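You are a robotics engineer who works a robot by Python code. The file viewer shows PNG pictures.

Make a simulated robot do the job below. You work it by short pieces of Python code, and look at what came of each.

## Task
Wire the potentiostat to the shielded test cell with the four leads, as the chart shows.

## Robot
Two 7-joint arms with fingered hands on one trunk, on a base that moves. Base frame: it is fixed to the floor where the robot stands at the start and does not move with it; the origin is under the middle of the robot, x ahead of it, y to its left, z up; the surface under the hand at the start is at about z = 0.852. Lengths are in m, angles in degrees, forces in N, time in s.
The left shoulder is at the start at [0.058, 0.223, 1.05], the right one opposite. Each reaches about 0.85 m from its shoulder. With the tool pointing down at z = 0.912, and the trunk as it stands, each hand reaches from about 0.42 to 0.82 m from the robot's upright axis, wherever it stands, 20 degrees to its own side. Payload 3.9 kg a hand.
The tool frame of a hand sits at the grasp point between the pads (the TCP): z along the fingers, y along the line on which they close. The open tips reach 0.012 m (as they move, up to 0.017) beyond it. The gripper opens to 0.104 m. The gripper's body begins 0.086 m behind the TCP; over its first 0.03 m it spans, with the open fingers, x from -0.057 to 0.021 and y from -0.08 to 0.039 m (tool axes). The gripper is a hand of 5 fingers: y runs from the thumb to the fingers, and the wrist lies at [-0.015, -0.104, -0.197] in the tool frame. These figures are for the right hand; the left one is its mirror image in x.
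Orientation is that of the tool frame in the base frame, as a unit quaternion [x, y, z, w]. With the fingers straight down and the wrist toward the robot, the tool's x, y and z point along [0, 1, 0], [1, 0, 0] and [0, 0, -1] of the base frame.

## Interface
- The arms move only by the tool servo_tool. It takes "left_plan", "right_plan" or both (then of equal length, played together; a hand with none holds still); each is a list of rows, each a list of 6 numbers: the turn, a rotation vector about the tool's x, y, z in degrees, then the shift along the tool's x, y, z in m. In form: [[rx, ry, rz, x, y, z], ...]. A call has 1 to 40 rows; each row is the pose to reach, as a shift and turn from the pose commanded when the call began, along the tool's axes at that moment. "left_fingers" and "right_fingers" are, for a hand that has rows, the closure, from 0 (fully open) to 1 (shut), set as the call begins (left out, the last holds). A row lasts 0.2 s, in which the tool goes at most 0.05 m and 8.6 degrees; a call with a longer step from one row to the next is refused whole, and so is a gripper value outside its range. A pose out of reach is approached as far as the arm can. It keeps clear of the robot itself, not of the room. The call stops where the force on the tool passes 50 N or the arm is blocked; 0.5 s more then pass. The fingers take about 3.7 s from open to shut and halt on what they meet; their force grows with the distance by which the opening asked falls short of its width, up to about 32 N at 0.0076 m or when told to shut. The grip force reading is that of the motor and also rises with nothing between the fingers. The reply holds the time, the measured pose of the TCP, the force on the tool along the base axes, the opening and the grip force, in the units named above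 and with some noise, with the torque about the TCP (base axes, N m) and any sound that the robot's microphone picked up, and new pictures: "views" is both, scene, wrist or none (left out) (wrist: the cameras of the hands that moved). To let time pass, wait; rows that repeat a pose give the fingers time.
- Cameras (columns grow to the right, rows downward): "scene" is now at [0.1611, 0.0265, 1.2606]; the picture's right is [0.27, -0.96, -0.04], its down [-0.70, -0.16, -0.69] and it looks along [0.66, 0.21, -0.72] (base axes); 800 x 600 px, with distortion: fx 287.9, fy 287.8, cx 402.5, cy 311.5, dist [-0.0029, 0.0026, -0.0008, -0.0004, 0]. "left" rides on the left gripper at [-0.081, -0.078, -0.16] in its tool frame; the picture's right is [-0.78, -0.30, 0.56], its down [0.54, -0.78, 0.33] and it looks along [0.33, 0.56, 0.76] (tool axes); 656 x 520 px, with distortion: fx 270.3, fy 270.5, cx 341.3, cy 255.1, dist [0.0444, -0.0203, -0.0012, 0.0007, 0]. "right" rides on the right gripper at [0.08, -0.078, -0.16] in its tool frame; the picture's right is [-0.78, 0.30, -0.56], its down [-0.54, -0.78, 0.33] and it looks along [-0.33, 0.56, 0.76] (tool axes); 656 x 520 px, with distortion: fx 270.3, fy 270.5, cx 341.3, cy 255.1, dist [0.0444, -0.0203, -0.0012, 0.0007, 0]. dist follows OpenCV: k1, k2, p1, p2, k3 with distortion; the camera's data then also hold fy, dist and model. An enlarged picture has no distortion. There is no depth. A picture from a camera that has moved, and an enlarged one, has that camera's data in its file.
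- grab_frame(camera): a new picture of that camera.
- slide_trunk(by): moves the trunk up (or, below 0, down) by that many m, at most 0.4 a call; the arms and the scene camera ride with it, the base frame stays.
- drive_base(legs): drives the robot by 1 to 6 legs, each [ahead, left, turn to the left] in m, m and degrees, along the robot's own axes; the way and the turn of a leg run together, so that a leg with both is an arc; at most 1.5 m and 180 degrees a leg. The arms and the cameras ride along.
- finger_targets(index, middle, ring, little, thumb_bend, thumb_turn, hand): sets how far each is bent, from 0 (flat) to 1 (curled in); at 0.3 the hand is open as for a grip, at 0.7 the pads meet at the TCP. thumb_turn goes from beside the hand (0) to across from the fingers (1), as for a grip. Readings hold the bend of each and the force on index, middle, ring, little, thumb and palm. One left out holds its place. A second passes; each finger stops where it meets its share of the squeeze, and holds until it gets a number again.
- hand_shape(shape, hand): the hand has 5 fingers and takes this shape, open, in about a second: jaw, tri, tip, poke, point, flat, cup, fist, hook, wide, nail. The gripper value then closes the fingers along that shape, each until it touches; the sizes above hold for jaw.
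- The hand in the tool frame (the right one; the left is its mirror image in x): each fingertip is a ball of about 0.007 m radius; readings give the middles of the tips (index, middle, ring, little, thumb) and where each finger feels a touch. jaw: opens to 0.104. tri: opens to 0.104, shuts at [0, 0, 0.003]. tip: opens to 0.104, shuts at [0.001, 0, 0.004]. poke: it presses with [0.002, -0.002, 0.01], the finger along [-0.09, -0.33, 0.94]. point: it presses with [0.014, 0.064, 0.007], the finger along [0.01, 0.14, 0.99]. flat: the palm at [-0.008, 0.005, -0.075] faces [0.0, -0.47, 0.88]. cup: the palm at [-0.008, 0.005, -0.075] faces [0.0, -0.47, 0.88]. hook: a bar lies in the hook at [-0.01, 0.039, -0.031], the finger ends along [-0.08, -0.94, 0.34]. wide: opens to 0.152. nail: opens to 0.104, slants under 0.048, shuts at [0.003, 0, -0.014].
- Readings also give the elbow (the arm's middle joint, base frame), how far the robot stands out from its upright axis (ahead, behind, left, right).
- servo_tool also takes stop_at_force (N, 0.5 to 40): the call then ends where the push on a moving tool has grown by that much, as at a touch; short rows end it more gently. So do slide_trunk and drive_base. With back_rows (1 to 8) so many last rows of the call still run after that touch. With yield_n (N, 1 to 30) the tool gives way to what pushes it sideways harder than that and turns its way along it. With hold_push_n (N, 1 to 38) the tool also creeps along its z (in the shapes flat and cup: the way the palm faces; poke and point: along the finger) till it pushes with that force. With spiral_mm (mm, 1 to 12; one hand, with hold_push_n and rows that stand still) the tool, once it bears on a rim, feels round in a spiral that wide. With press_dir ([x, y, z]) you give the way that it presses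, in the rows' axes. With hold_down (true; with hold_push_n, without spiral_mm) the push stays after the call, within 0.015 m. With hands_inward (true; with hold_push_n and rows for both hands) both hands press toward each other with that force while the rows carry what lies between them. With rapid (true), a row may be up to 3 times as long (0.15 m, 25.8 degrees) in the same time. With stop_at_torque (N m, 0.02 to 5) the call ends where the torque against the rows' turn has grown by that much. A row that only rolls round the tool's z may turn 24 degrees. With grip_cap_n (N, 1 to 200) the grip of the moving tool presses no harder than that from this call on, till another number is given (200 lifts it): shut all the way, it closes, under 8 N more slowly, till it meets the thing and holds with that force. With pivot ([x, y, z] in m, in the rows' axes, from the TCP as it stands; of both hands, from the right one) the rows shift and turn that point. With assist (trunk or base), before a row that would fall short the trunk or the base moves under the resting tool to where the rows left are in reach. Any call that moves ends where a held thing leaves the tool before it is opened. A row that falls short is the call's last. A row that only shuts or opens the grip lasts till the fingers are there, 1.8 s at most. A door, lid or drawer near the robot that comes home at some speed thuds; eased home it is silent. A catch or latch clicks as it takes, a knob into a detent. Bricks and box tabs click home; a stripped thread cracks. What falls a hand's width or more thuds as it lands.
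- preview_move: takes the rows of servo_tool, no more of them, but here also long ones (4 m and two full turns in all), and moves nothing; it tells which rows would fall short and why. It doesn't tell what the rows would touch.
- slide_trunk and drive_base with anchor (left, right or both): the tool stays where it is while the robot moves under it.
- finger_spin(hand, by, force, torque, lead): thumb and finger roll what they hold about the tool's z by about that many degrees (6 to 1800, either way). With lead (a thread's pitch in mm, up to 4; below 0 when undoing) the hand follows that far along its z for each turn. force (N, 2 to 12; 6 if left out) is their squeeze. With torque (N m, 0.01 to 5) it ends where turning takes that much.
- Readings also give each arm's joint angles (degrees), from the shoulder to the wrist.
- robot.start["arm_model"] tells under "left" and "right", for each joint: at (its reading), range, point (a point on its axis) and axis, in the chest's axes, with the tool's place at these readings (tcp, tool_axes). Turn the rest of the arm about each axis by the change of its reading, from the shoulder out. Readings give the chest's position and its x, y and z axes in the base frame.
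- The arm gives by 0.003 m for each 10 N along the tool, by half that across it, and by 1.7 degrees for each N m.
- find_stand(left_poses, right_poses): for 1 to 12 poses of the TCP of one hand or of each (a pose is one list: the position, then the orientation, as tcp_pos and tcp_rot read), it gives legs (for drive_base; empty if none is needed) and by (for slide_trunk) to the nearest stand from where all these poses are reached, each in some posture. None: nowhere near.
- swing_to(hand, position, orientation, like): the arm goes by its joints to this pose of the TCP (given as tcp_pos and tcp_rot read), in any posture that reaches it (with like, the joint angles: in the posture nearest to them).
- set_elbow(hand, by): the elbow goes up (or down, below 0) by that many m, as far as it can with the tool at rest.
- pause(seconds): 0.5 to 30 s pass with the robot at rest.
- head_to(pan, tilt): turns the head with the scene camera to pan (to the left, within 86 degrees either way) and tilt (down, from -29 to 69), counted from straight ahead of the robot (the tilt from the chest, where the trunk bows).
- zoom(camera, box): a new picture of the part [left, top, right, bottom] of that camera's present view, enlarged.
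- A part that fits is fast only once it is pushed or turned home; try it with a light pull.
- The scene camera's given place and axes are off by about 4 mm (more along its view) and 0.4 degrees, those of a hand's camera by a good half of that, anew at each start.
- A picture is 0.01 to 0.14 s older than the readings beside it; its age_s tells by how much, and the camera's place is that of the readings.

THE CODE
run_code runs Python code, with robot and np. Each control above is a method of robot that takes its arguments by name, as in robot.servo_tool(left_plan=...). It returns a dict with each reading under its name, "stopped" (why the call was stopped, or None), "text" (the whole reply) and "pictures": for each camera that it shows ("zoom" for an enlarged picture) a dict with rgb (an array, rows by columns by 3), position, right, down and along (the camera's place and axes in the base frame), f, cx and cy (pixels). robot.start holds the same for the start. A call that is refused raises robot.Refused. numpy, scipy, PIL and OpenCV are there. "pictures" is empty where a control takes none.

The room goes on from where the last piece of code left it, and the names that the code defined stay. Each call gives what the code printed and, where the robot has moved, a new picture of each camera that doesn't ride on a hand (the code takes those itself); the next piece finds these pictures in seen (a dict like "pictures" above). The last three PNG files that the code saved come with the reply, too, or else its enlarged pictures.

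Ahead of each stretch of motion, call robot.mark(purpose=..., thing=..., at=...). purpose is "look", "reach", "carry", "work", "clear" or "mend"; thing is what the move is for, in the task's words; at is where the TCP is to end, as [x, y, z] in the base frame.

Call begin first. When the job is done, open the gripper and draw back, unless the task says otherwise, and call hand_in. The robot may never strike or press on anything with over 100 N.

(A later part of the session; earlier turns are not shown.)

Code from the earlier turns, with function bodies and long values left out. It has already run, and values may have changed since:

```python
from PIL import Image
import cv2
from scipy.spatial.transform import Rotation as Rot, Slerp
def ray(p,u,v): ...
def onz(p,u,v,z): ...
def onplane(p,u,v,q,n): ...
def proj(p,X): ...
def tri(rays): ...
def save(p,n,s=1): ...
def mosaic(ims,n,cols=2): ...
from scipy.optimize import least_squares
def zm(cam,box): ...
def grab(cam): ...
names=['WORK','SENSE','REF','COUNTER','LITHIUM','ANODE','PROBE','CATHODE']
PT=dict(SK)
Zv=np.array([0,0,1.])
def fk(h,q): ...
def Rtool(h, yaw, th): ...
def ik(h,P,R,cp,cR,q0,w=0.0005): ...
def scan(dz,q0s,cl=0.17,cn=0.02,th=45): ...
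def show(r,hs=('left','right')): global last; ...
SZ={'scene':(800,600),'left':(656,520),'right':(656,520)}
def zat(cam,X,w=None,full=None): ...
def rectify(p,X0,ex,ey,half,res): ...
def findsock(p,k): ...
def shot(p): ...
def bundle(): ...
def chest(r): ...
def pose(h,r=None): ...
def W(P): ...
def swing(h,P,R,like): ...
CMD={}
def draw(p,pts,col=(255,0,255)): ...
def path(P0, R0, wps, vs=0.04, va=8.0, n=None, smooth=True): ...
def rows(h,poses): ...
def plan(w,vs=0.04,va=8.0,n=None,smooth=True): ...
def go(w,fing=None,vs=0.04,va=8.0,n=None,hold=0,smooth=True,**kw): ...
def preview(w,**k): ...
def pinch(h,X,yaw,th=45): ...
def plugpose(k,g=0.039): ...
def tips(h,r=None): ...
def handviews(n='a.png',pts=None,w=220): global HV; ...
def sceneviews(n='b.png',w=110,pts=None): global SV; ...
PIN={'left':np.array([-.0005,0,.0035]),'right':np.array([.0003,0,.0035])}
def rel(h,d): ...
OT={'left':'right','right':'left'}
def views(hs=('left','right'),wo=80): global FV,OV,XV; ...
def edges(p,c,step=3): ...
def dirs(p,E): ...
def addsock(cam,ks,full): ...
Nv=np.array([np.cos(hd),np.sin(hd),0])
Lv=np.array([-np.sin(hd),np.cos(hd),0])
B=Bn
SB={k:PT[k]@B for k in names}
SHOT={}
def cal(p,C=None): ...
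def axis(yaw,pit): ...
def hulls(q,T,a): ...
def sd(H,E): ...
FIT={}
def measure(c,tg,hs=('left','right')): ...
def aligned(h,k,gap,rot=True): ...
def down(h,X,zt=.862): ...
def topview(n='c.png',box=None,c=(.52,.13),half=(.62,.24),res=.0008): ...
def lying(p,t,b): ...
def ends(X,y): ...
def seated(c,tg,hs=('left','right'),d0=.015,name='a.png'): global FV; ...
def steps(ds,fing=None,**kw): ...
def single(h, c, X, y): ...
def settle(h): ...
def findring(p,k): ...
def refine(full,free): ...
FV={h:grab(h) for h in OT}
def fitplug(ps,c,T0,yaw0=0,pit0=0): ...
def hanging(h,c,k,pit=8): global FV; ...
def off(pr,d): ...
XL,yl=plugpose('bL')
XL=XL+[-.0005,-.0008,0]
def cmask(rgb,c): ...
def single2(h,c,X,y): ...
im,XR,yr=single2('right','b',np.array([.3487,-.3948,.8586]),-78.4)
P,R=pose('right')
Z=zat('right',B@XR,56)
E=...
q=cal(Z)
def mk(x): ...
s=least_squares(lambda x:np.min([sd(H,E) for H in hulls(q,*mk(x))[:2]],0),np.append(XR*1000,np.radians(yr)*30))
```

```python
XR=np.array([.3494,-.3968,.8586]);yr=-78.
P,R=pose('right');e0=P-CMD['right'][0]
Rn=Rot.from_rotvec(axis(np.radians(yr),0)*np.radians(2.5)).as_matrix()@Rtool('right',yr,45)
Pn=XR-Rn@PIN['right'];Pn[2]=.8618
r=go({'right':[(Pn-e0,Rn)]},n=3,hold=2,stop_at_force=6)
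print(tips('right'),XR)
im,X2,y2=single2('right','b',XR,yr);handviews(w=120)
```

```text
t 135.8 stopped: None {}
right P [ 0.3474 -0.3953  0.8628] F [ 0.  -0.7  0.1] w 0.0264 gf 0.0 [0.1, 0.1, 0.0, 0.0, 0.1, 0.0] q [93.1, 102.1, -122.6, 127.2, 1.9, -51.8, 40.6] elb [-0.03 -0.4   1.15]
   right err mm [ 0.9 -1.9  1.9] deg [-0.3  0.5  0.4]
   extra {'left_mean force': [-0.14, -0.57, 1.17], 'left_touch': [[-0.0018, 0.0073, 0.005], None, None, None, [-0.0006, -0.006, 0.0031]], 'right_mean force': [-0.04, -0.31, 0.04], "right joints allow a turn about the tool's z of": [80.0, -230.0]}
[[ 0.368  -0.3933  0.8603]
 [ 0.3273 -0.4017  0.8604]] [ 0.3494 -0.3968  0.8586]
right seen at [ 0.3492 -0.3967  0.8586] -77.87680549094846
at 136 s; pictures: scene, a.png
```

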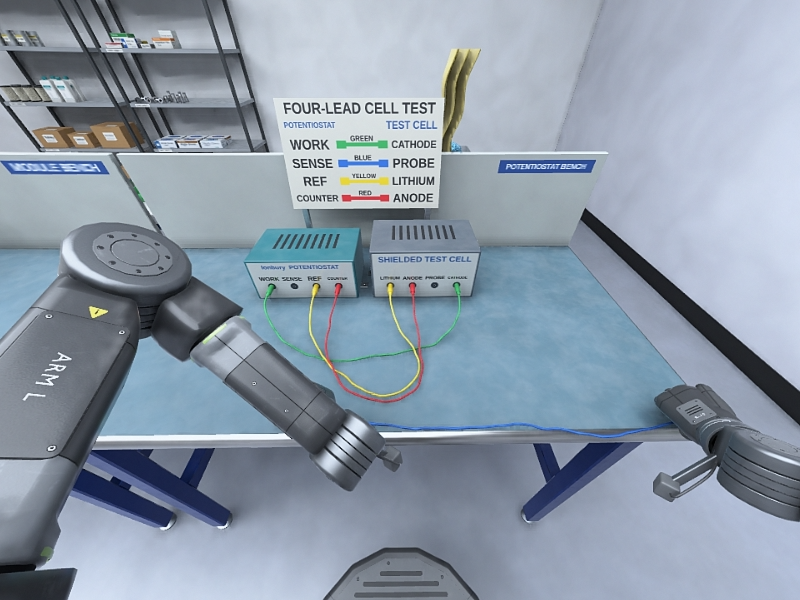

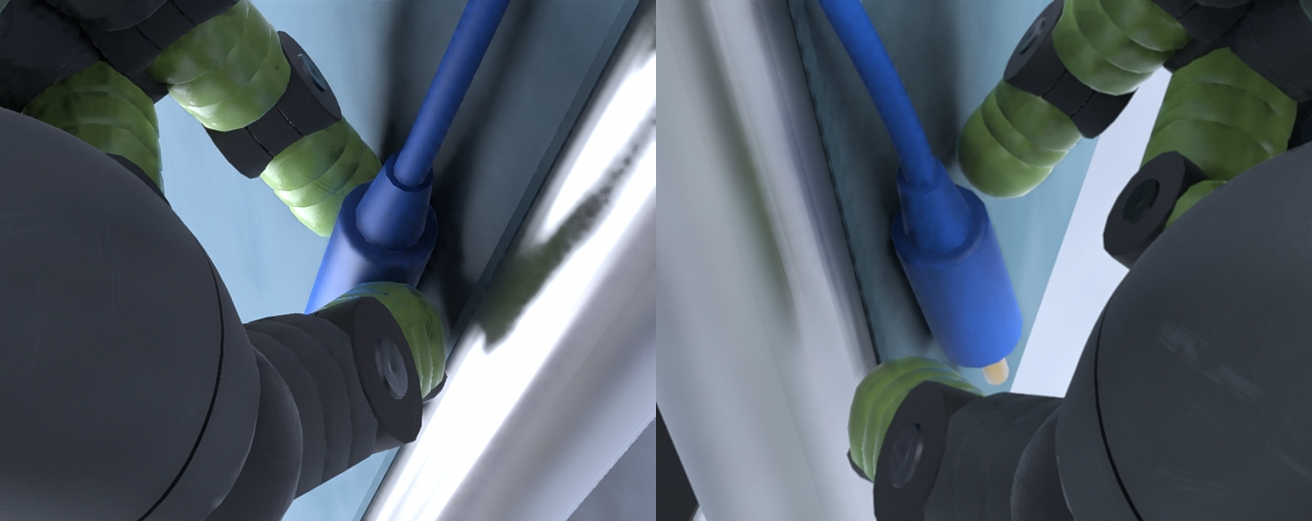

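```python
r=steps({'right':[np.array([.0015,.0003,-.0007])]*6},fing=1.0,grip_cap_n=10)
handviews(w=120)
```

```text
t 137.5 stopped: None {}
right P [ 0.3492 -0.3942  0.8631] F [1.1 0.2 2.2] w 0.0088 gf 10.2 [8.5, 0.1, 0.0, 0.0, 6.2, 0.1] q [93.1, 101.7, -122.8, 127.1, 1.7, -52.1, 41.0] elb [-0.03 -0.41  1.15]
   right err [ 1.2 -1.1  2.9] meanF [0.6 0.2 2.1] [[0.0012, 0.0127, 0.0045], [0.0005, -0.0106, 0.0035]] [[0.0027, 0.0094, 0.0069], [0.0017, -0.0051, 0.0033]]
at 138 s; pictures: scene, a.png
```

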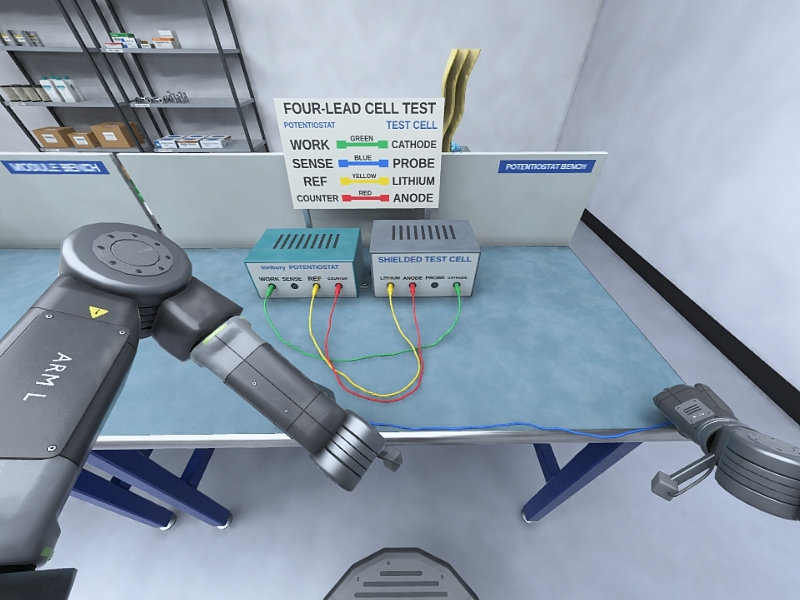

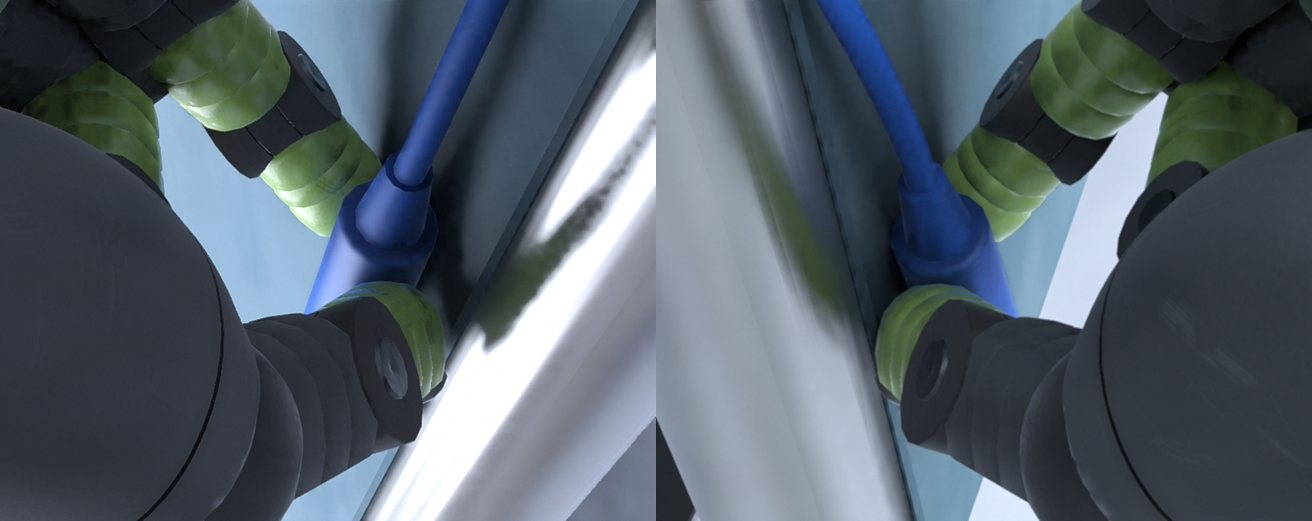

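```python
TG={'left':'SENSE','right':'PROBE'}
robot.mark(purpose='carry',thing='blue lead',at=W(SB['PROBE']-[.05,0,0]))
w={'left':[pinch('left',XL+[.008,-.004,.025],yl-3),pinch('left',[.49,.355,.95],60),pinch('left',[.62,.405,.935],15),pinch('left',SB['SENSE']+[-.05,0,.002],0)],
   'right':[pinch('right',XR+[.008,.006,.025],yr+2),pinch('right',[.49,-.31,.95],-62),pinch('right',[.59,-.12,.95],-30),pinch('right',[.64,.01,.935],-7),pinch('right',SB['PROBE']+[-.05,0,.002],0)]}
pl=plan(w,n=24)
def tail(h,P,R):return P+R@PIN[h]-.021*R@Rtool(h,0,45).T@np.array([1,0,0.])
print(np.array([np.linalg.norm(tail('left',*a)-tail('right',*b)) for a,b in zip([CMD['left']]+pl['left'],[CMD['right']]+pl['right'])]).round(3))
t=robot.preview_move(**{h+'_plan':rows(h,pl[h]) for h in w})['text'];print(t[:400])
```

```text
[0.686 0.676 0.67  0.663 0.656 0.648 0.64  0.631 0.621 0.609 0.595 0.579 0.562 0.544 0.526 0.508 0.491 0.474 0.455 0.436 0.418 0.403 0.393 0.385 0.38 ]
every row is in reach
left fingertips at the last pose, as now bent (base frame): [[0.56, 0.554, 0.898], [0.521, 0.558, 0.949], [0.526, 0.562, 0.965], [0.531, 0.564, 0.977], [0.554, 0.576, 0.9]]
right fingertips at the last pose, as now bent (base frame): [[0.643, 0.206, 0.898], [0.614, 0.184, 0.945], [0.621, 0.181, 0.962], [0.625, 0.181, 0.974], [0.648, 0.184, 0.899]]
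at 138 s; pictures: scene
```

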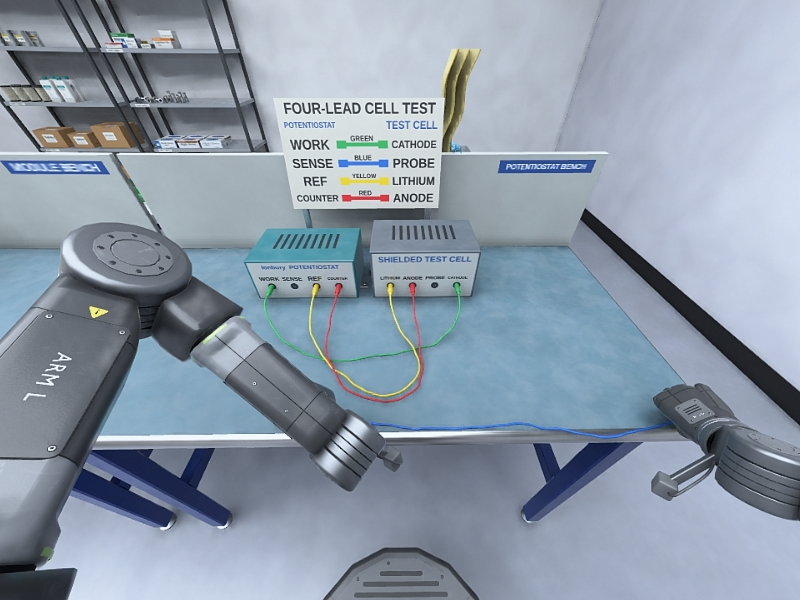

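```python
w={'left':[pinch('left',XL+[.006,-.003,.025],yl-2),pinch('left',[.49,.36,.99],65),pinch('left',[.62,.405,.945],15),pinch('left',SB['SENSE']+[-.05,0,.002],0)],
   'right':[pinch('right',XR+[.006,.004,.025],yr+1),pinch('right',[.49,-.325,.99],-66),pinch('right',[.59,-.12,.975],-30),pinch('right',[.64,.01,.94],-7),pinch('right',SB['PROBE']+[-.05,0,.002],0)]}
pl=plan(w,n=24);D=np.array([np.linalg.norm(tail('left',*a)-tail('right',*b)) for a,b in zip(pl['left'],pl['right'])]);print(D.round(3));assert D.max()<.686
t=robot.preview_move(**{h+'_plan':rows(h,pl[h]) for h in w})['text'];assert t.startswith('every row'),t
r=go(w,n=24,hold=2,fing=1.0,grip_cap_n=11)
for h in OT:print(r[h+'_fingertips'][::4])
measure('b',TG)
```

```text
[0.678 0.674 0.67  0.666 0.661 0.655 0.648 0.64  0.63  0.615 0.597 0.577 0.556 0.535 0.514 0.495 0.476 0.456 0.436 0.417 0.402 0.391 0.384 0.38 ]
t 144.6 stopped: None {}
left P [0.6719 0.4196 0.9016] F [ 0.5 -0.2  0.4] w 0.011 gf 4.5 [4.0, 0.1, 0.0, 0.1, 4.2, 0.0] q [83.4, 49.7, -93.7, 67.2, 133.6, -33.4, -115.8] elb [0.25 0.6  1.12]
right P [0.6703 0.0386 0.902 ] F [-0.4  0.5 -0.8] w 0.0102 gf 5.4 [4.1, 0.1, 0.0, 0.0, 4.2, 0.1] q [87.7, 32.5, -100.9, 73.6, 104.2, -20.6, -75.8] elb [ 0.31 -0.25  1.13]
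   left err mm [0.4 0.9 0.4] deg [-0.1 -0.4  0.3]
   right err mm [-1.  -0.1  0.9] deg [0.3 0.3 0.3]
   extra {'left_mean force': [-0.28, -0.02, -0.35], 'left_touch': [[-0.0024, 0.0066, 0.0039], None, None, None, [-0.0004, -0.0062, 0.0028]], 'right_mean force': [0.09, -0.15, -0.37], 'right_touch': [[0.0007, 0.0065, 0.0041], None, None, None, [0.001, -0.0053, 0.0035]], "left joints allow a turn about the tool's z of": [170.0, -360.0], "right joints allow a turn about the tool's z of": [10.0, -160.0]}
[[-0.0013, 0.0112, 0.0048], [-0.0012, -0.0134, 0.0021]]
[[0.0012, 0.0127, 0.0045], [0.0005, -0.0106, 0.0035]]
left no sockets seen
right no sockets seen
plug tip [0.7103 0.4217 0.8973] yaw 1.8 pitch 1.0 inliers [217, 215]
left tip - socket mm [-13.3   3.    0.9] tip in tool [24.  -2.  30.3]
plug tip [0.7132 0.0391 0.8962] yaw -0.6 pitch 0.7 inliers [119, 366]
right tip - socket mm [-10.3   0.4  -0.2] tip in tool [-26.4   0.2  34.3]
at 145 s; pictures: scene, a.png
```

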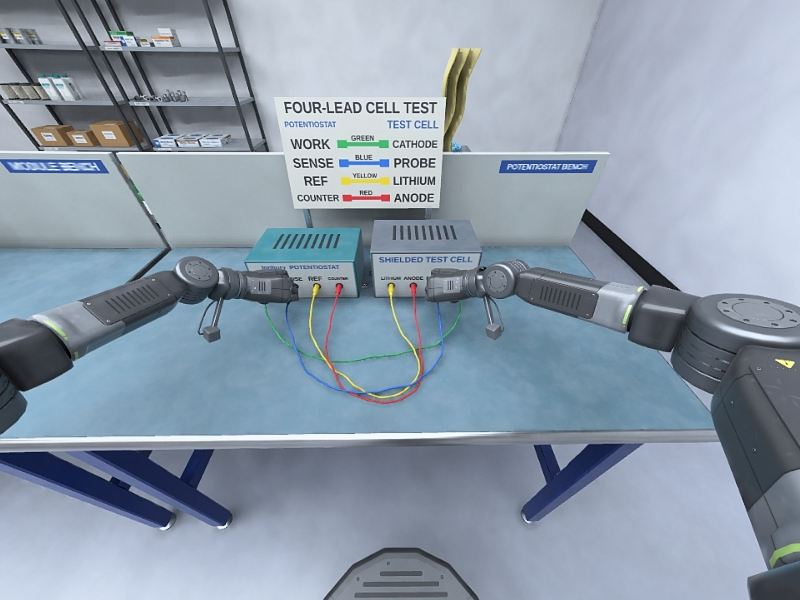

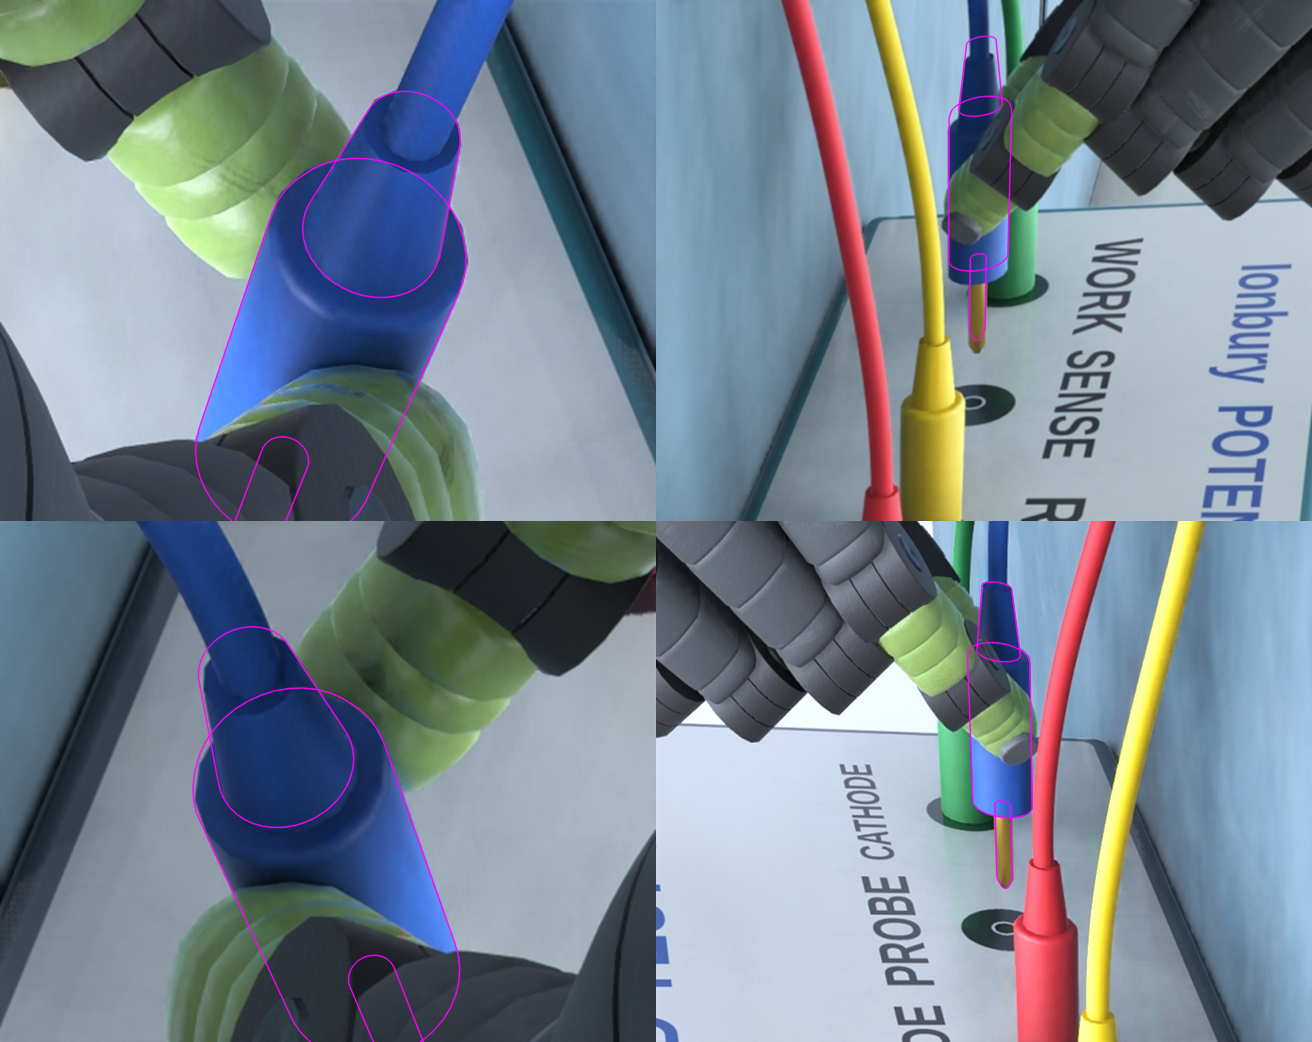

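```python
def finddisc(p,k):
    res=.0001;im,G=rectify(p,PT[k],-Lv,-Zv,(.020,.016),res);hsv=cv2.cvtColor(im,cv2.COLOR_RGB2HSV);V=hsv[...,2].astype(np.float32)
    pan=np.percentile(V[hsv[...,1]<60],70) if (hsv[...,1]<60).sum()>500 else 0
    if pan<105:return PT[k],None,0
    g=np.clip((V/pan-.45)/.4,0,1)*2-1;g[(hsv[...,1]>70)&(V>.6*pan)]=0
    yy,xx=np.mgrid[-112:113,-112:113];rr=np.hypot(xx,yy)*res
    tp=(((rr>.00995)&(rr<.0107)).astype(np.float32)-((rr<.00995)&(rr>.0092)));tp/=np.abs(tp).sum()
    m=cv2.matchTemplate(g.astype(np.float32),tp.astype(np.float32),cv2.TM_CCORR);_,v,_,(x,y)=cv2.minMaxLoc(m);X=G[y+112,x+112]
    return X,proj(cal(p),X)[0],v
def refine(full,free):
    cam=full['cam'];ob=[];SHOT.pop(shot(full),None)
    for k in names:
        u,v=proj(cal(full),PT[k])[0]
        if not(8<u<SZ[cam][0]-8 and 8<v<SZ[cam][1]-8):continue
        p=zat(cam,PT[k],full=full);X,uv,v=finddisc(p,k)
        if v>.42:ob.append((k,p,uv,round(v,2)))
    if not ob: print(cam,'no sockets seen');return
    def f(x):
        r=[]
        for k,p,uv,_ in ob:
            o,d=ray(cal(p,x),*uv);r+=list(np.cross(PT[k]-o,d)/.0001)
        return np.array(r+list(x[:3]/.0005)+list(x[3:]/.002))
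    s=least_squares(f,np.zeros(6),x_scale=.001,loss='soft_l1');SHOT[shot(full)]=s.x
    print(cam,'refined on',[(o[0],o[3]) for o in ob],(s.x[:3]*1000).round(1),np.degrees(s.x[3:]).round(2),(np.linalg.norm(s.fun[:-6].reshape(-1,3),axis=1)*.1).round(2))
measure('b',TG)
for h in OT:print(proj(cal(XV[h]),PT[TG[h]]))
```

```text
left refined on [('WORK', 0.57), ('LITHIUM', 0.51), ('PROBE', 0.49)] [-0.2 -0.8  2. ] [-0.   -0.01 -0.01] [0.03 0.08 0.06]
right refined on [('SENSE', 0.47), ('COUNTER', 0.53), ('CATHODE', 0.59)] [-0.1  0.1 -0.4] [ 0.02 -0.04 -0.04] [0.07 0.1  0.03]
plug tip [0.7109 0.4204 0.8971] yaw 2.0 pitch 1.1 inliers [216, 228]
left tip - socket mm [-12.7   1.7   0.7] tip in tool [24.2 -0.6 30.9]
plug tip [0.7137 0.0387 0.896 ] yaw -0.9 pitch 0.6 inliers [176, 361]
right tip - socket mm [-9.9  0.  -0.4] tip in tool [-26.6  -0.1  34.8]
[[314.8333 404.5965]]
[[348.3029 408.9123]]
at 145 s; pictures: a.png
```

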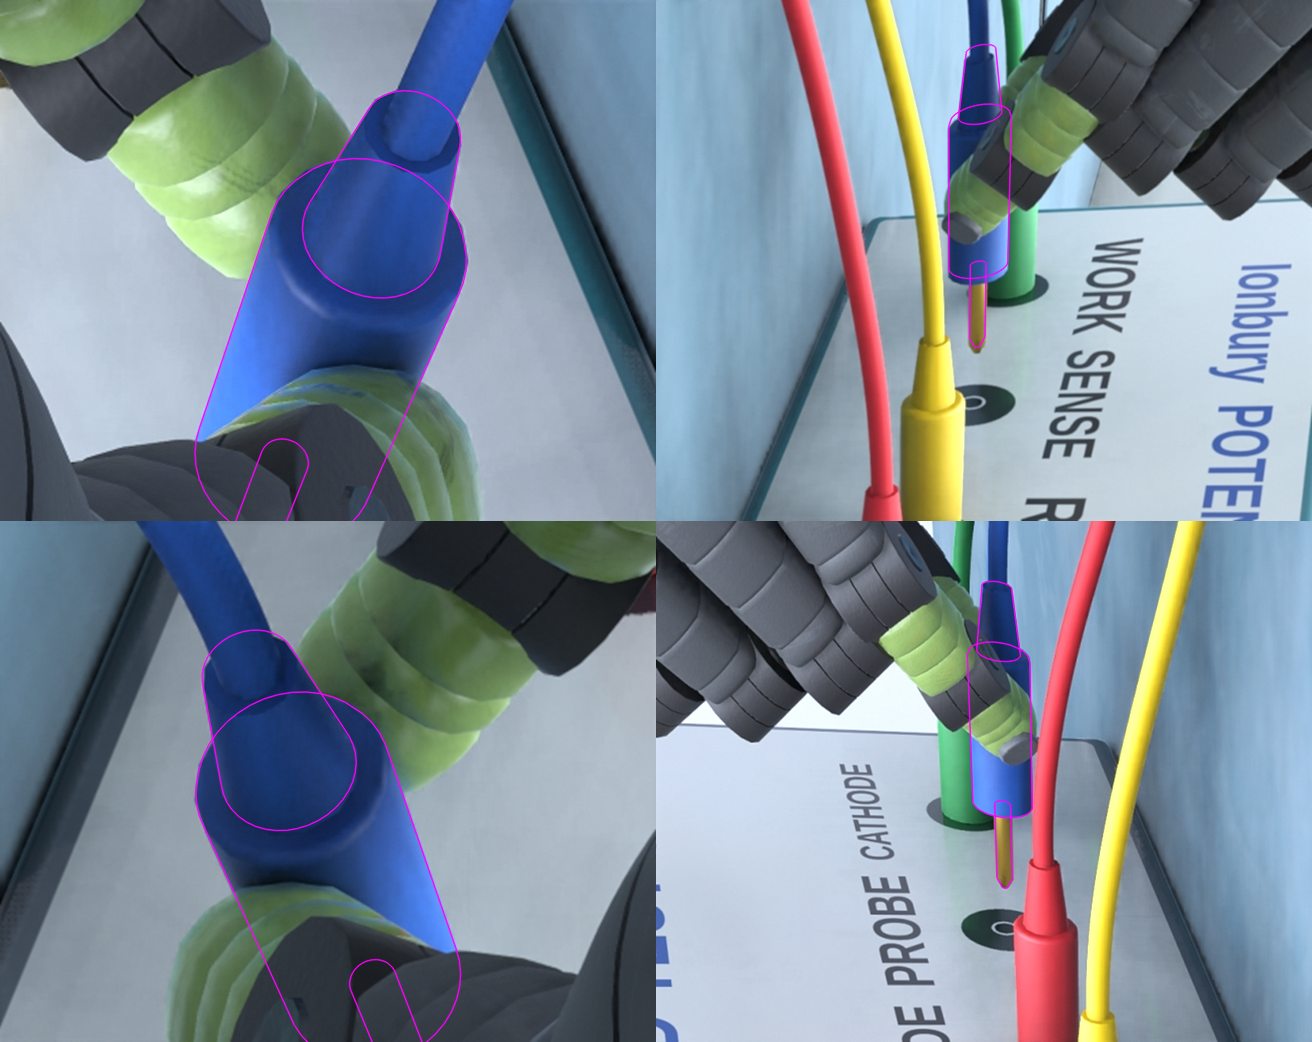

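```python
for h in OT:SHOT.pop(shot(FV[h]),None)
ZS={h:zat(OT[h],PT[TG[h]]-.006*Nv,36,FV[OT[h]]) for h in OT}
ZN={'left':zat('left',PT['WORK'],50,FV['left']),'right':zat('right',PT['CATHODE'],50,FV['right'])}
def circ(k):return [PT[k]+.01*(np.cos(t)*Lv+np.sin(t)*Zv) for t in np.linspace(0,6.28,17)]
mosaic([draw(ZS[h],[PT[TG[h]]]) for h in OT]+[draw(ZN['left'],circ('WORK')),draw(ZN['right'],circ('CATHODE'))],'a.png')
for h in OT:print(proj(cal(ZS[h]),PT[TG[h]]),ZS[h]['f'])
```

```text
[[329.4645 315.8023]] 3987.9
[[323.6968 316.4435]] 3987.9
at 145 s; pictures: a.png
```

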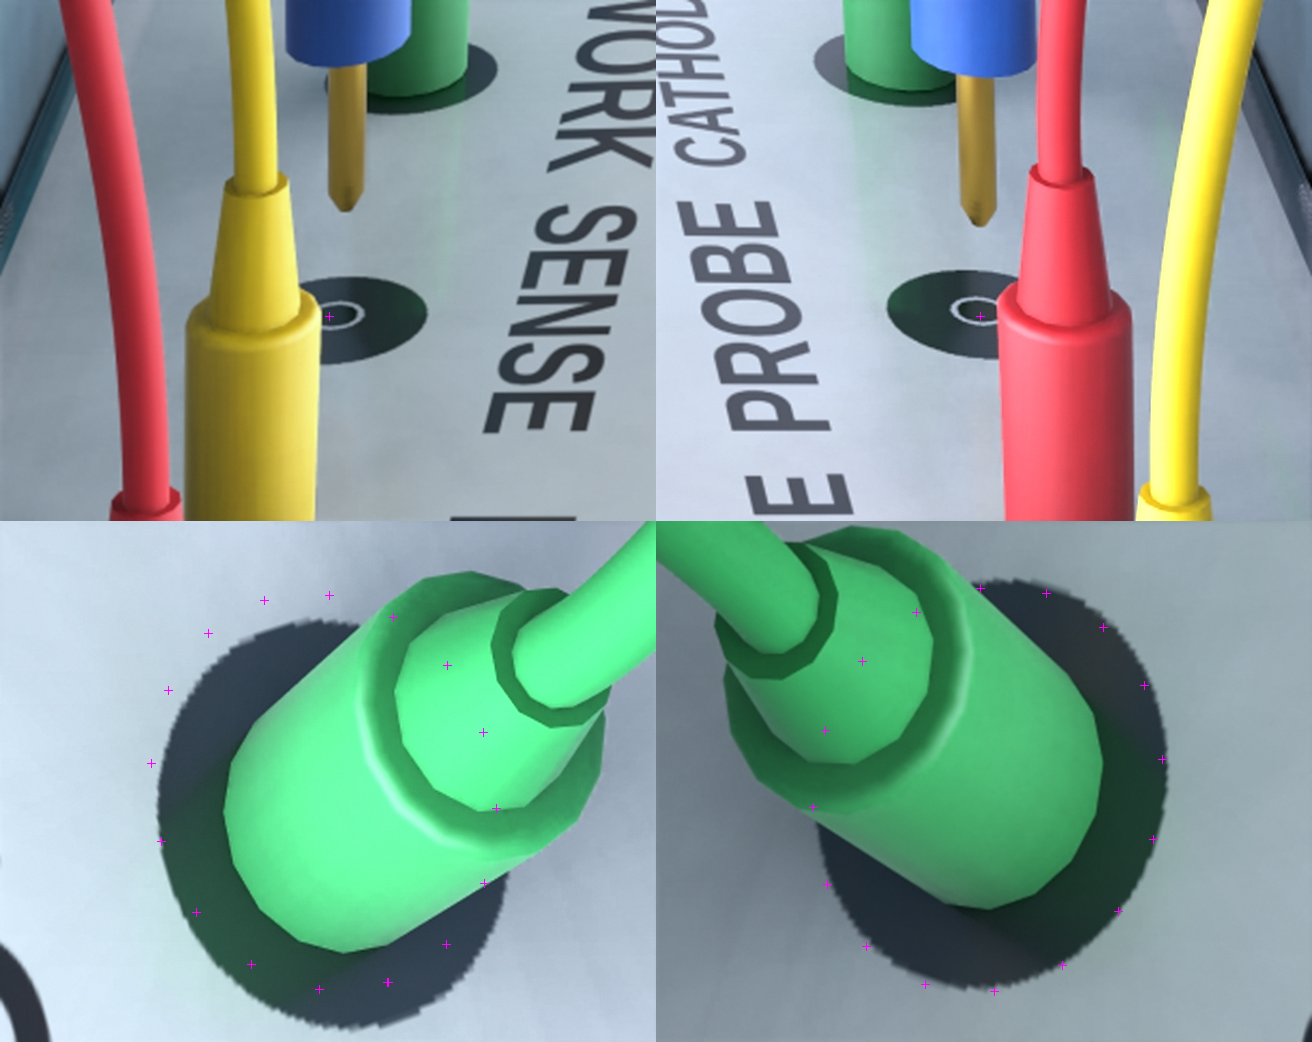

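```python
def refine_m(full,ob):
    def f(x):
        r=[]
        for k,p,uv in ob:
            o,d=ray(cal(p,x),*uv);r+=list(np.cross(PT[k]-o,d)/.0001)
        return np.array(r+list(x[:3]/.0008)+list(x[3:]/.002))
    s=least_squares(f,np.zeros(6),x_scale=.001);SHOT[shot(full)]=s.x;print((s.x[:3]*1000).round(1),np.degrees(s.x[3:]).round(2))
refine_m(FV['left'],[('WORK',ZN['left'],(333,303)),('PROBE',ZS['right'],(320.5,311))])
refine_m(FV['right'],[('CATHODE',ZN['right'],(337,264)),('SENSE',ZS['left'],(337,316))])
for h,uv in(('left',(346,211)),('right',(323,226))):
    T,a,_=fitplug([OV[h]],'b',FIT[h][0]);T1,a1,_=fitplug([OV[h],XV[h]],'b',FIT[h][0])
    o=cal(OV[h])['position'];d=B@T1-o;X,e=tri([(o,d/np.linalg.norm(d)),ray(cal(ZS[h]),*uv)])
    print(h,((T-SB[TG[h]])*1000).round(1),((T1-SB[TG[h]])*1000).round(1),((X@B-SB[TG[h]])*1000).round(1),np.round(e,5));FIT[h]=(X@B,a1)
```

```text
[-0.3 -1.1  2.2] [-0.04  0.02 -0.01]
[-0.2 -0.1  0.1] [-0.   -0.05 -0.03]
plug tip [0.7123 0.4193 0.8964] yaw 1.8 pitch 1.1 inliers [217]
plug tip [0.7122 0.42   0.8969] yaw 2.2 pitch 1.2 inliers [164, 293]
left [-11.3   0.6   0. ] [-11.4   1.3   0.5] [-10.9   1.1   0.4] [0. 0.]
plug tip [0.715  0.0403 0.8949] yaw 0.0 pitch 0.1 inliers [186]
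plug tip [0.7138 0.0389 0.8958] yaw -0.9 pitch 0.6 inliers [182, 362]
right [-8.5  1.6 -1.5] [-9.7  0.1 -0.6] [-9.3  0.3 -0.7] [0.0001 0.0001]
at 145 s; pictures: none, as the robot has not moved
```

```python
robot.mark(purpose='work',thing='blue lead',at=W(SB['PROBE']-[.023,0,-.004]))
r=go({h:[aligned(h,TG[h],.005),off(aligned(h,TG[h],-.009),[0,0,-.0004])] for h in OT},n=8,hold=2,stop_at_force=5)
for h in OT:print(r[h+'_fingertips'][::4])
seated('b',TG,d0=.007)
```

```text
t 147.2 stopped: None {}
left P [0.69   0.4173 0.9012] F [-3.5  0.1 -0.6] w 0.0104 gf 10.8 [9.1, 0.1, 0.0, 0.1, 9.5, 0.1] q [82.5, 44.6, -90.6, 57.3, 135.3, -40.7, -120.2] elb [0.27 0.57 1.11]
right P [0.6877 0.0374 0.902 ] F [-4.   0.1 -0.1] w 0.0083 gf 11.0 [10.1, 0.0, 0.0, 0.0, 9.6, 0.0] q [84.7, 29.9, -94.9, 66.5, 109.4, -26.1, -85.2] elb [ 0.31 -0.24  1.11]
   left err mm [-1.4 -1.9 -0.1] deg [ 0.  -0.4  0.2]
   right err mm [-2.  -0.3  0.2] deg [0.3 0.4 0.2]
   extra {'left_mean force': [-2.56, -0.49, 0.21], 'left_touch': [[-0.0019, 0.0065, 0.0045], None, None, None, [-0.0009, -0.0059, 0.0023]], 'right_mean force': [-3.28, -0.67, -0.07], 'right_touch': [[0.0014, 0.0078, 0.0032], None, None, None, [0.0013, -0.0064, 0.0039]], "left joints allow a turn about the tool's z of": [110.0, -360.0], "right joints allow a turn about the tool's z of": [10.0, -130.0]}
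[[-0.0013, 0.0112, 0.0048], [-0.0011, -0.0107, 0.0015]]
[[0.0008, 0.0111, 0.0041], [0.001, -0.0116, 0.0028]]
left refined on [('WORK', 0.59), ('COUNTER', 0.54), ('LITHIUM', 0.5)] [ 0.4  0.5 -0. ] [-0.12  0.07 -0.02] [0.01 0.02 0.01]
right refined on [('COUNTER', 0.51), ('LITHIUM', 0.54), ('CATHODE', 0.6)] [ 0.2  0.2 -0.5] [-0.07  0.01 -0.06] [0.02 0.05 0.04]
plug tip [0.729  0.4189 0.8966] yaw 2.5 pitch -0.2 inliers [152, 406]
left tip - socket mm [5.4 0.2 0.2] pinch - tip [-36.9  -1.7   1.8]
plug tip [0.7296 0.039  0.8964] yaw 1.6 pitch 0.5 inliers [165, 527]
right tip - socket mm [ 6.1  0.3 -0. ] pinch - tip [-39.7  -1.5   2.9]
at 147 s; pictures: scene, a.png
```

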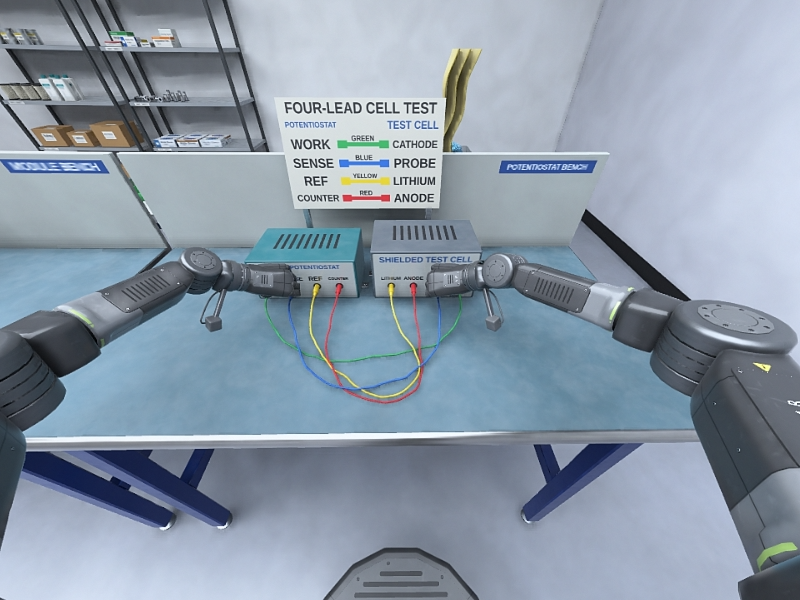

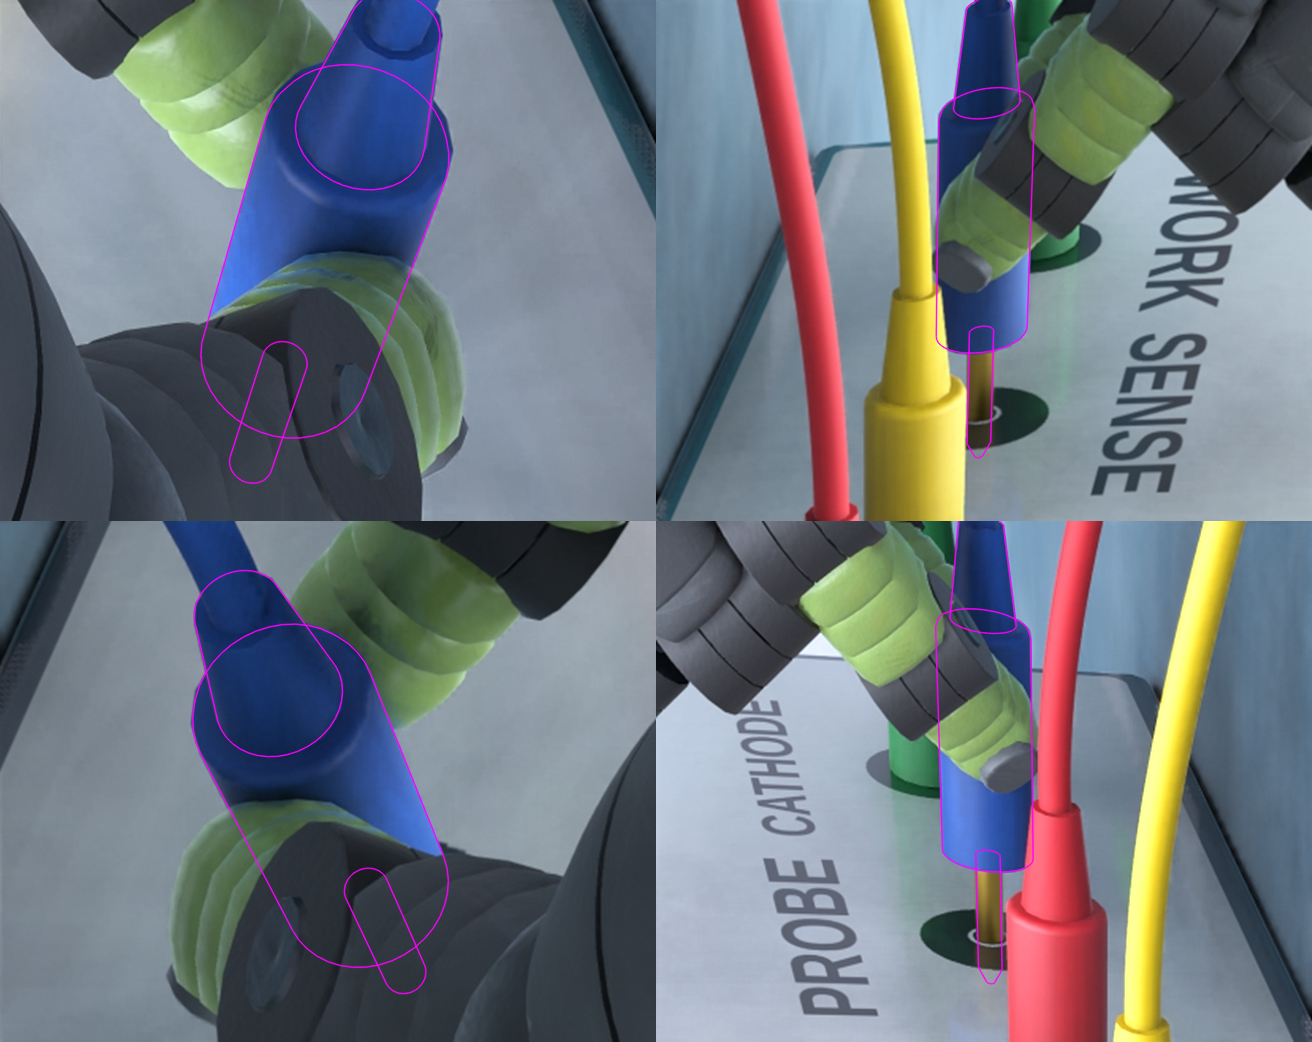

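```python
dl=np.array([-.0025,.001,-.0033]);dr=np.array([-.001,.0015,-.0044])
r=steps({'left':[dl*s for s in(0,.3,1,1)],'right':[dr*s for s in(0,.3,1,1)]},fing=.8)
seated('b',TG,d0=.006)
```

```text
t 149.3 stopped: None {}
left P [0.6895 0.4198 0.8989] F [ 0.4 -0.1 -0.3] w 0.0211 gf 0.1 [0.1, 0.0, 0.0, 0.0, 0.0, 0.1] q [82.0, 44.9, -90.3, 57.6, 135.3, -40.4, -120.7] elb [0.27 0.58 1.11]
right P [0.688  0.0377 0.8975] F [0.3 0.3 0.1] w 0.0186 gf 0.2 [0.1, 0.0, 0.0, 0.0, 0.1, 0.1] q [84.3, 29.7, -94.9, 66.4, 109.0, -25.6, -85.0] elb [ 0.31 -0.23  1.11]
   left err [ 0.6 -0.4  0.9] meanF [0. 0. 0.] [[-0.0003, 0.0189, 0.0047], [-0.0009, -0.0173, 0.0038]] [0, 0]
   right err [-0.7 -1.6  0.1] meanF [0. 0. 0.] [[0.0001, 0.0175, 0.0032], [-0.0005, -0.0181, 0.0026]] [0, 0]
left refined on [('WORK', 0.55), ('LITHIUM', 0.51)] [-0.3  0.3 -0. ] [-0.12 -0.11 -0.03] [0.   0.01]
right refined on [('COUNTER', 0.49), ('LITHIUM', 0.5), ('CATHODE', 0.55)] [ 0.7  0.9 -0.4] [-0.1   0.06 -0.11] [0.06 0.12 0.02]
plug tip [0.7291 0.4191 0.8968] yaw 3.7 pitch 3.5 inliers [269, 238]
left tip - socket mm [5.6 0.4 0.4] pinch - tip [-37.5   0.6  -0.8]
plug tip [0.7299 0.0389 0.8966] yaw 1.6 pitch 2.7 inliers [164, 428]
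right tip - socket mm [6.3 0.1 0.2] pinch - tip [-39.6  -1.1  -1.8]
at 149 s; pictures: scene, a.png
```

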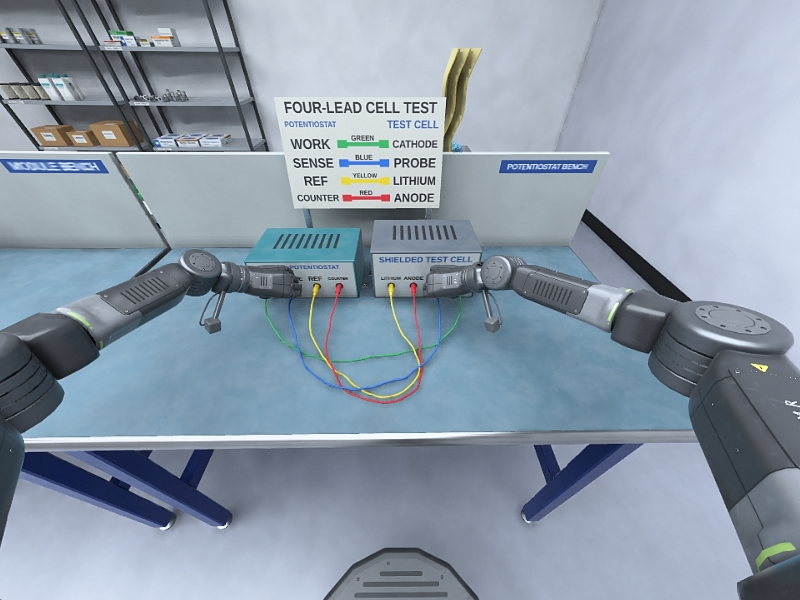

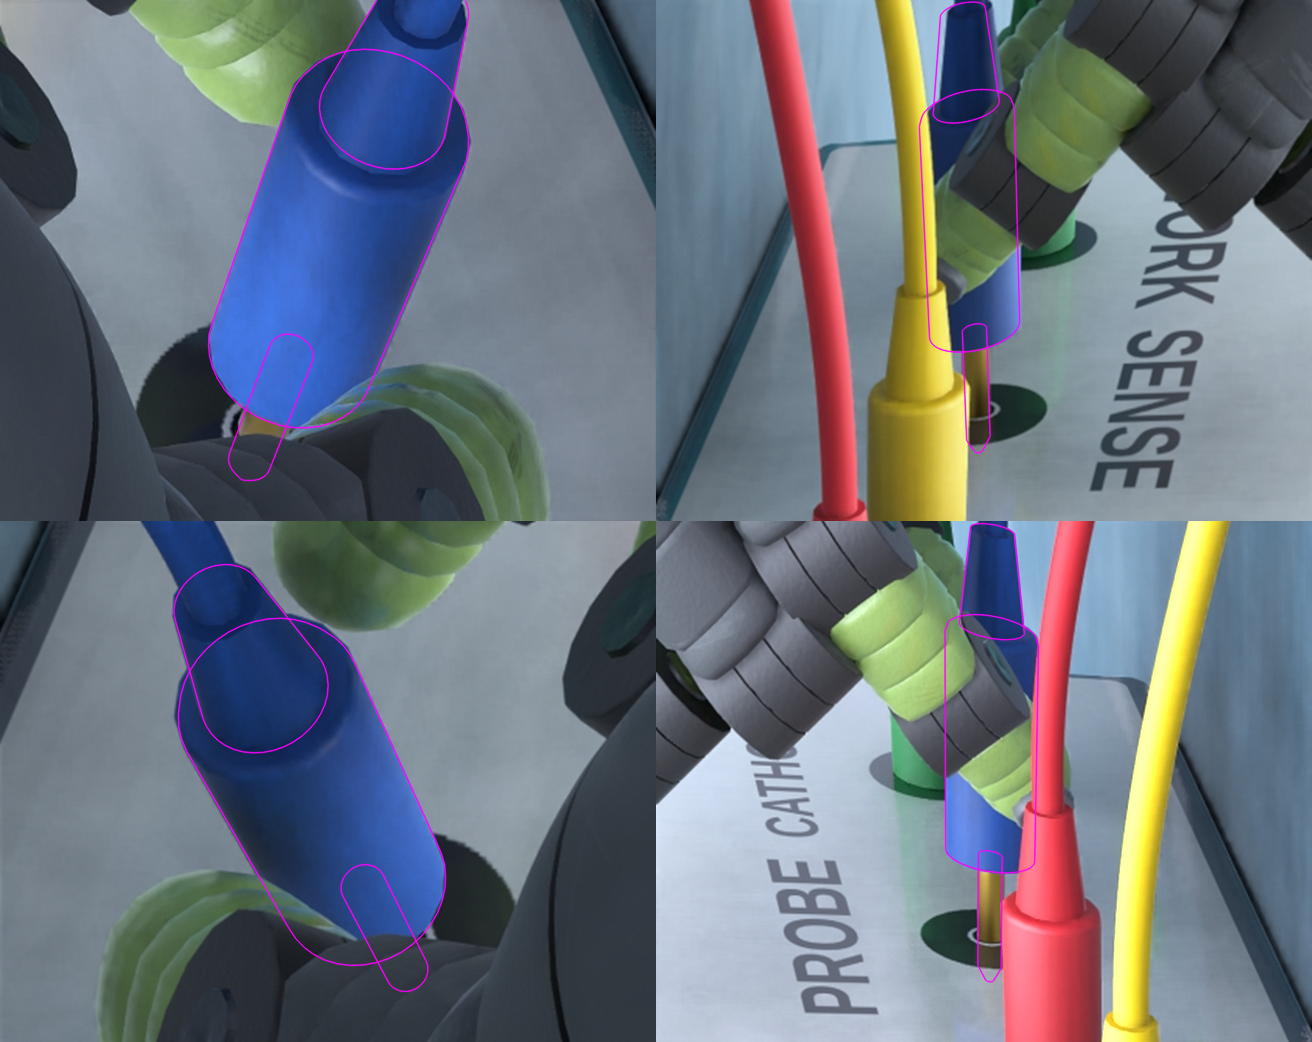

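```python
r=steps({'left':[np.array([-.0005,-.0018,-.0014])]*4,'right':[np.zeros(3)]*4},fing=1.0,grip_cap_n=14)
ok=all(abs(r[h+'_fingertips'][0][0]-r[h+'_fingertips'][4][0])<.005 and r[h+'_finger forces'][0]>3 for h in OT);print(ok)
if ok:
    r=go({'left':[rel('left',[.003,.0014,.002]),rel('left',[.0195,.003,.002])],'right':[rel('right',[.003,.001,.0018]),rel('right',[.019,-.001,.0018])]},n=10,vs=.002,hold=2,stop_at_force=20,fing=1.0,grip_cap_n=22)
seated('b',TG,d0=.0175)
```

```text
t 150.6 stopped: None {}
left P [0.6886 0.4172 0.8975] F [-1.1 -0.4  0. ] w 0.0103 gf 14.3 [12.0, 0.0, 0.0, 0.0, 12.4, 0.0] q [81.9, 44.8, -90.3, 57.7, 135.2, -40.1, -120.5] elb [0.27 0.58 1.11]
right P [0.6881 0.0365 0.897 ] F [-1.4 -2.3 -0.1] w 0.0072 gf 13.9 [0.8, 0.0, 0.0, 0.0, 0.1, 0.0] q [84.4, 29.8, -95.1, 66.5, 108.9, -25.5, -84.7] elb [ 0.31 -0.23  1.11]
   left err [ 0.2 -1.1  0.9] meanF [0.2 0.2 0. ] [[-0.0008, 0.0094, 0.0046], [0.0003, -0.0124, 0.002]] [[-0.0007, 0.0047, 0.0035], [-0.001, -0.0079, 0.0026]]
   right err [-0.6 -2.7 -0.4] meanF [-0.2 -0.7  0.2] [[0.0075, 0.0005, 0.0013], [-0.0001, -0.0055, 0.0007]] [[0.0047, 0.0078, -0.019], None]
False
left refined on [('WORK', 0.56), ('LITHIUM', 0.52)] [ 0.3 -0.3  0.9] [-0.    0.02 -0.2 ] [0.03 0.02]
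right refined on [('COUNTER', 0.55), ('LITHIUM', 0.57), ('CATHODE', 0.63)] [ 0.2 -0.4 -1. ] [ 0.07  0.05 -0.  ] [0.03 0.09 0.04]
plug tip [0.7294 0.4172 0.896 ] yaw -0.9 pitch 1.3 inliers [145, 372]
left tip - socket mm [ 5.8 -1.5 -0.4] pinch - tip [-38.7  -0.1  -1.4]
plug tip [0.7174 0.0627 0.8984] yaw 53.1 pitch -11.7 inliers [18, 526]
right tip - socket mm [-6.2 24.   2. ] pinch - tip [-27.1 -26.2  -4.1]
at 151 s; pictures: scene, a.png
```

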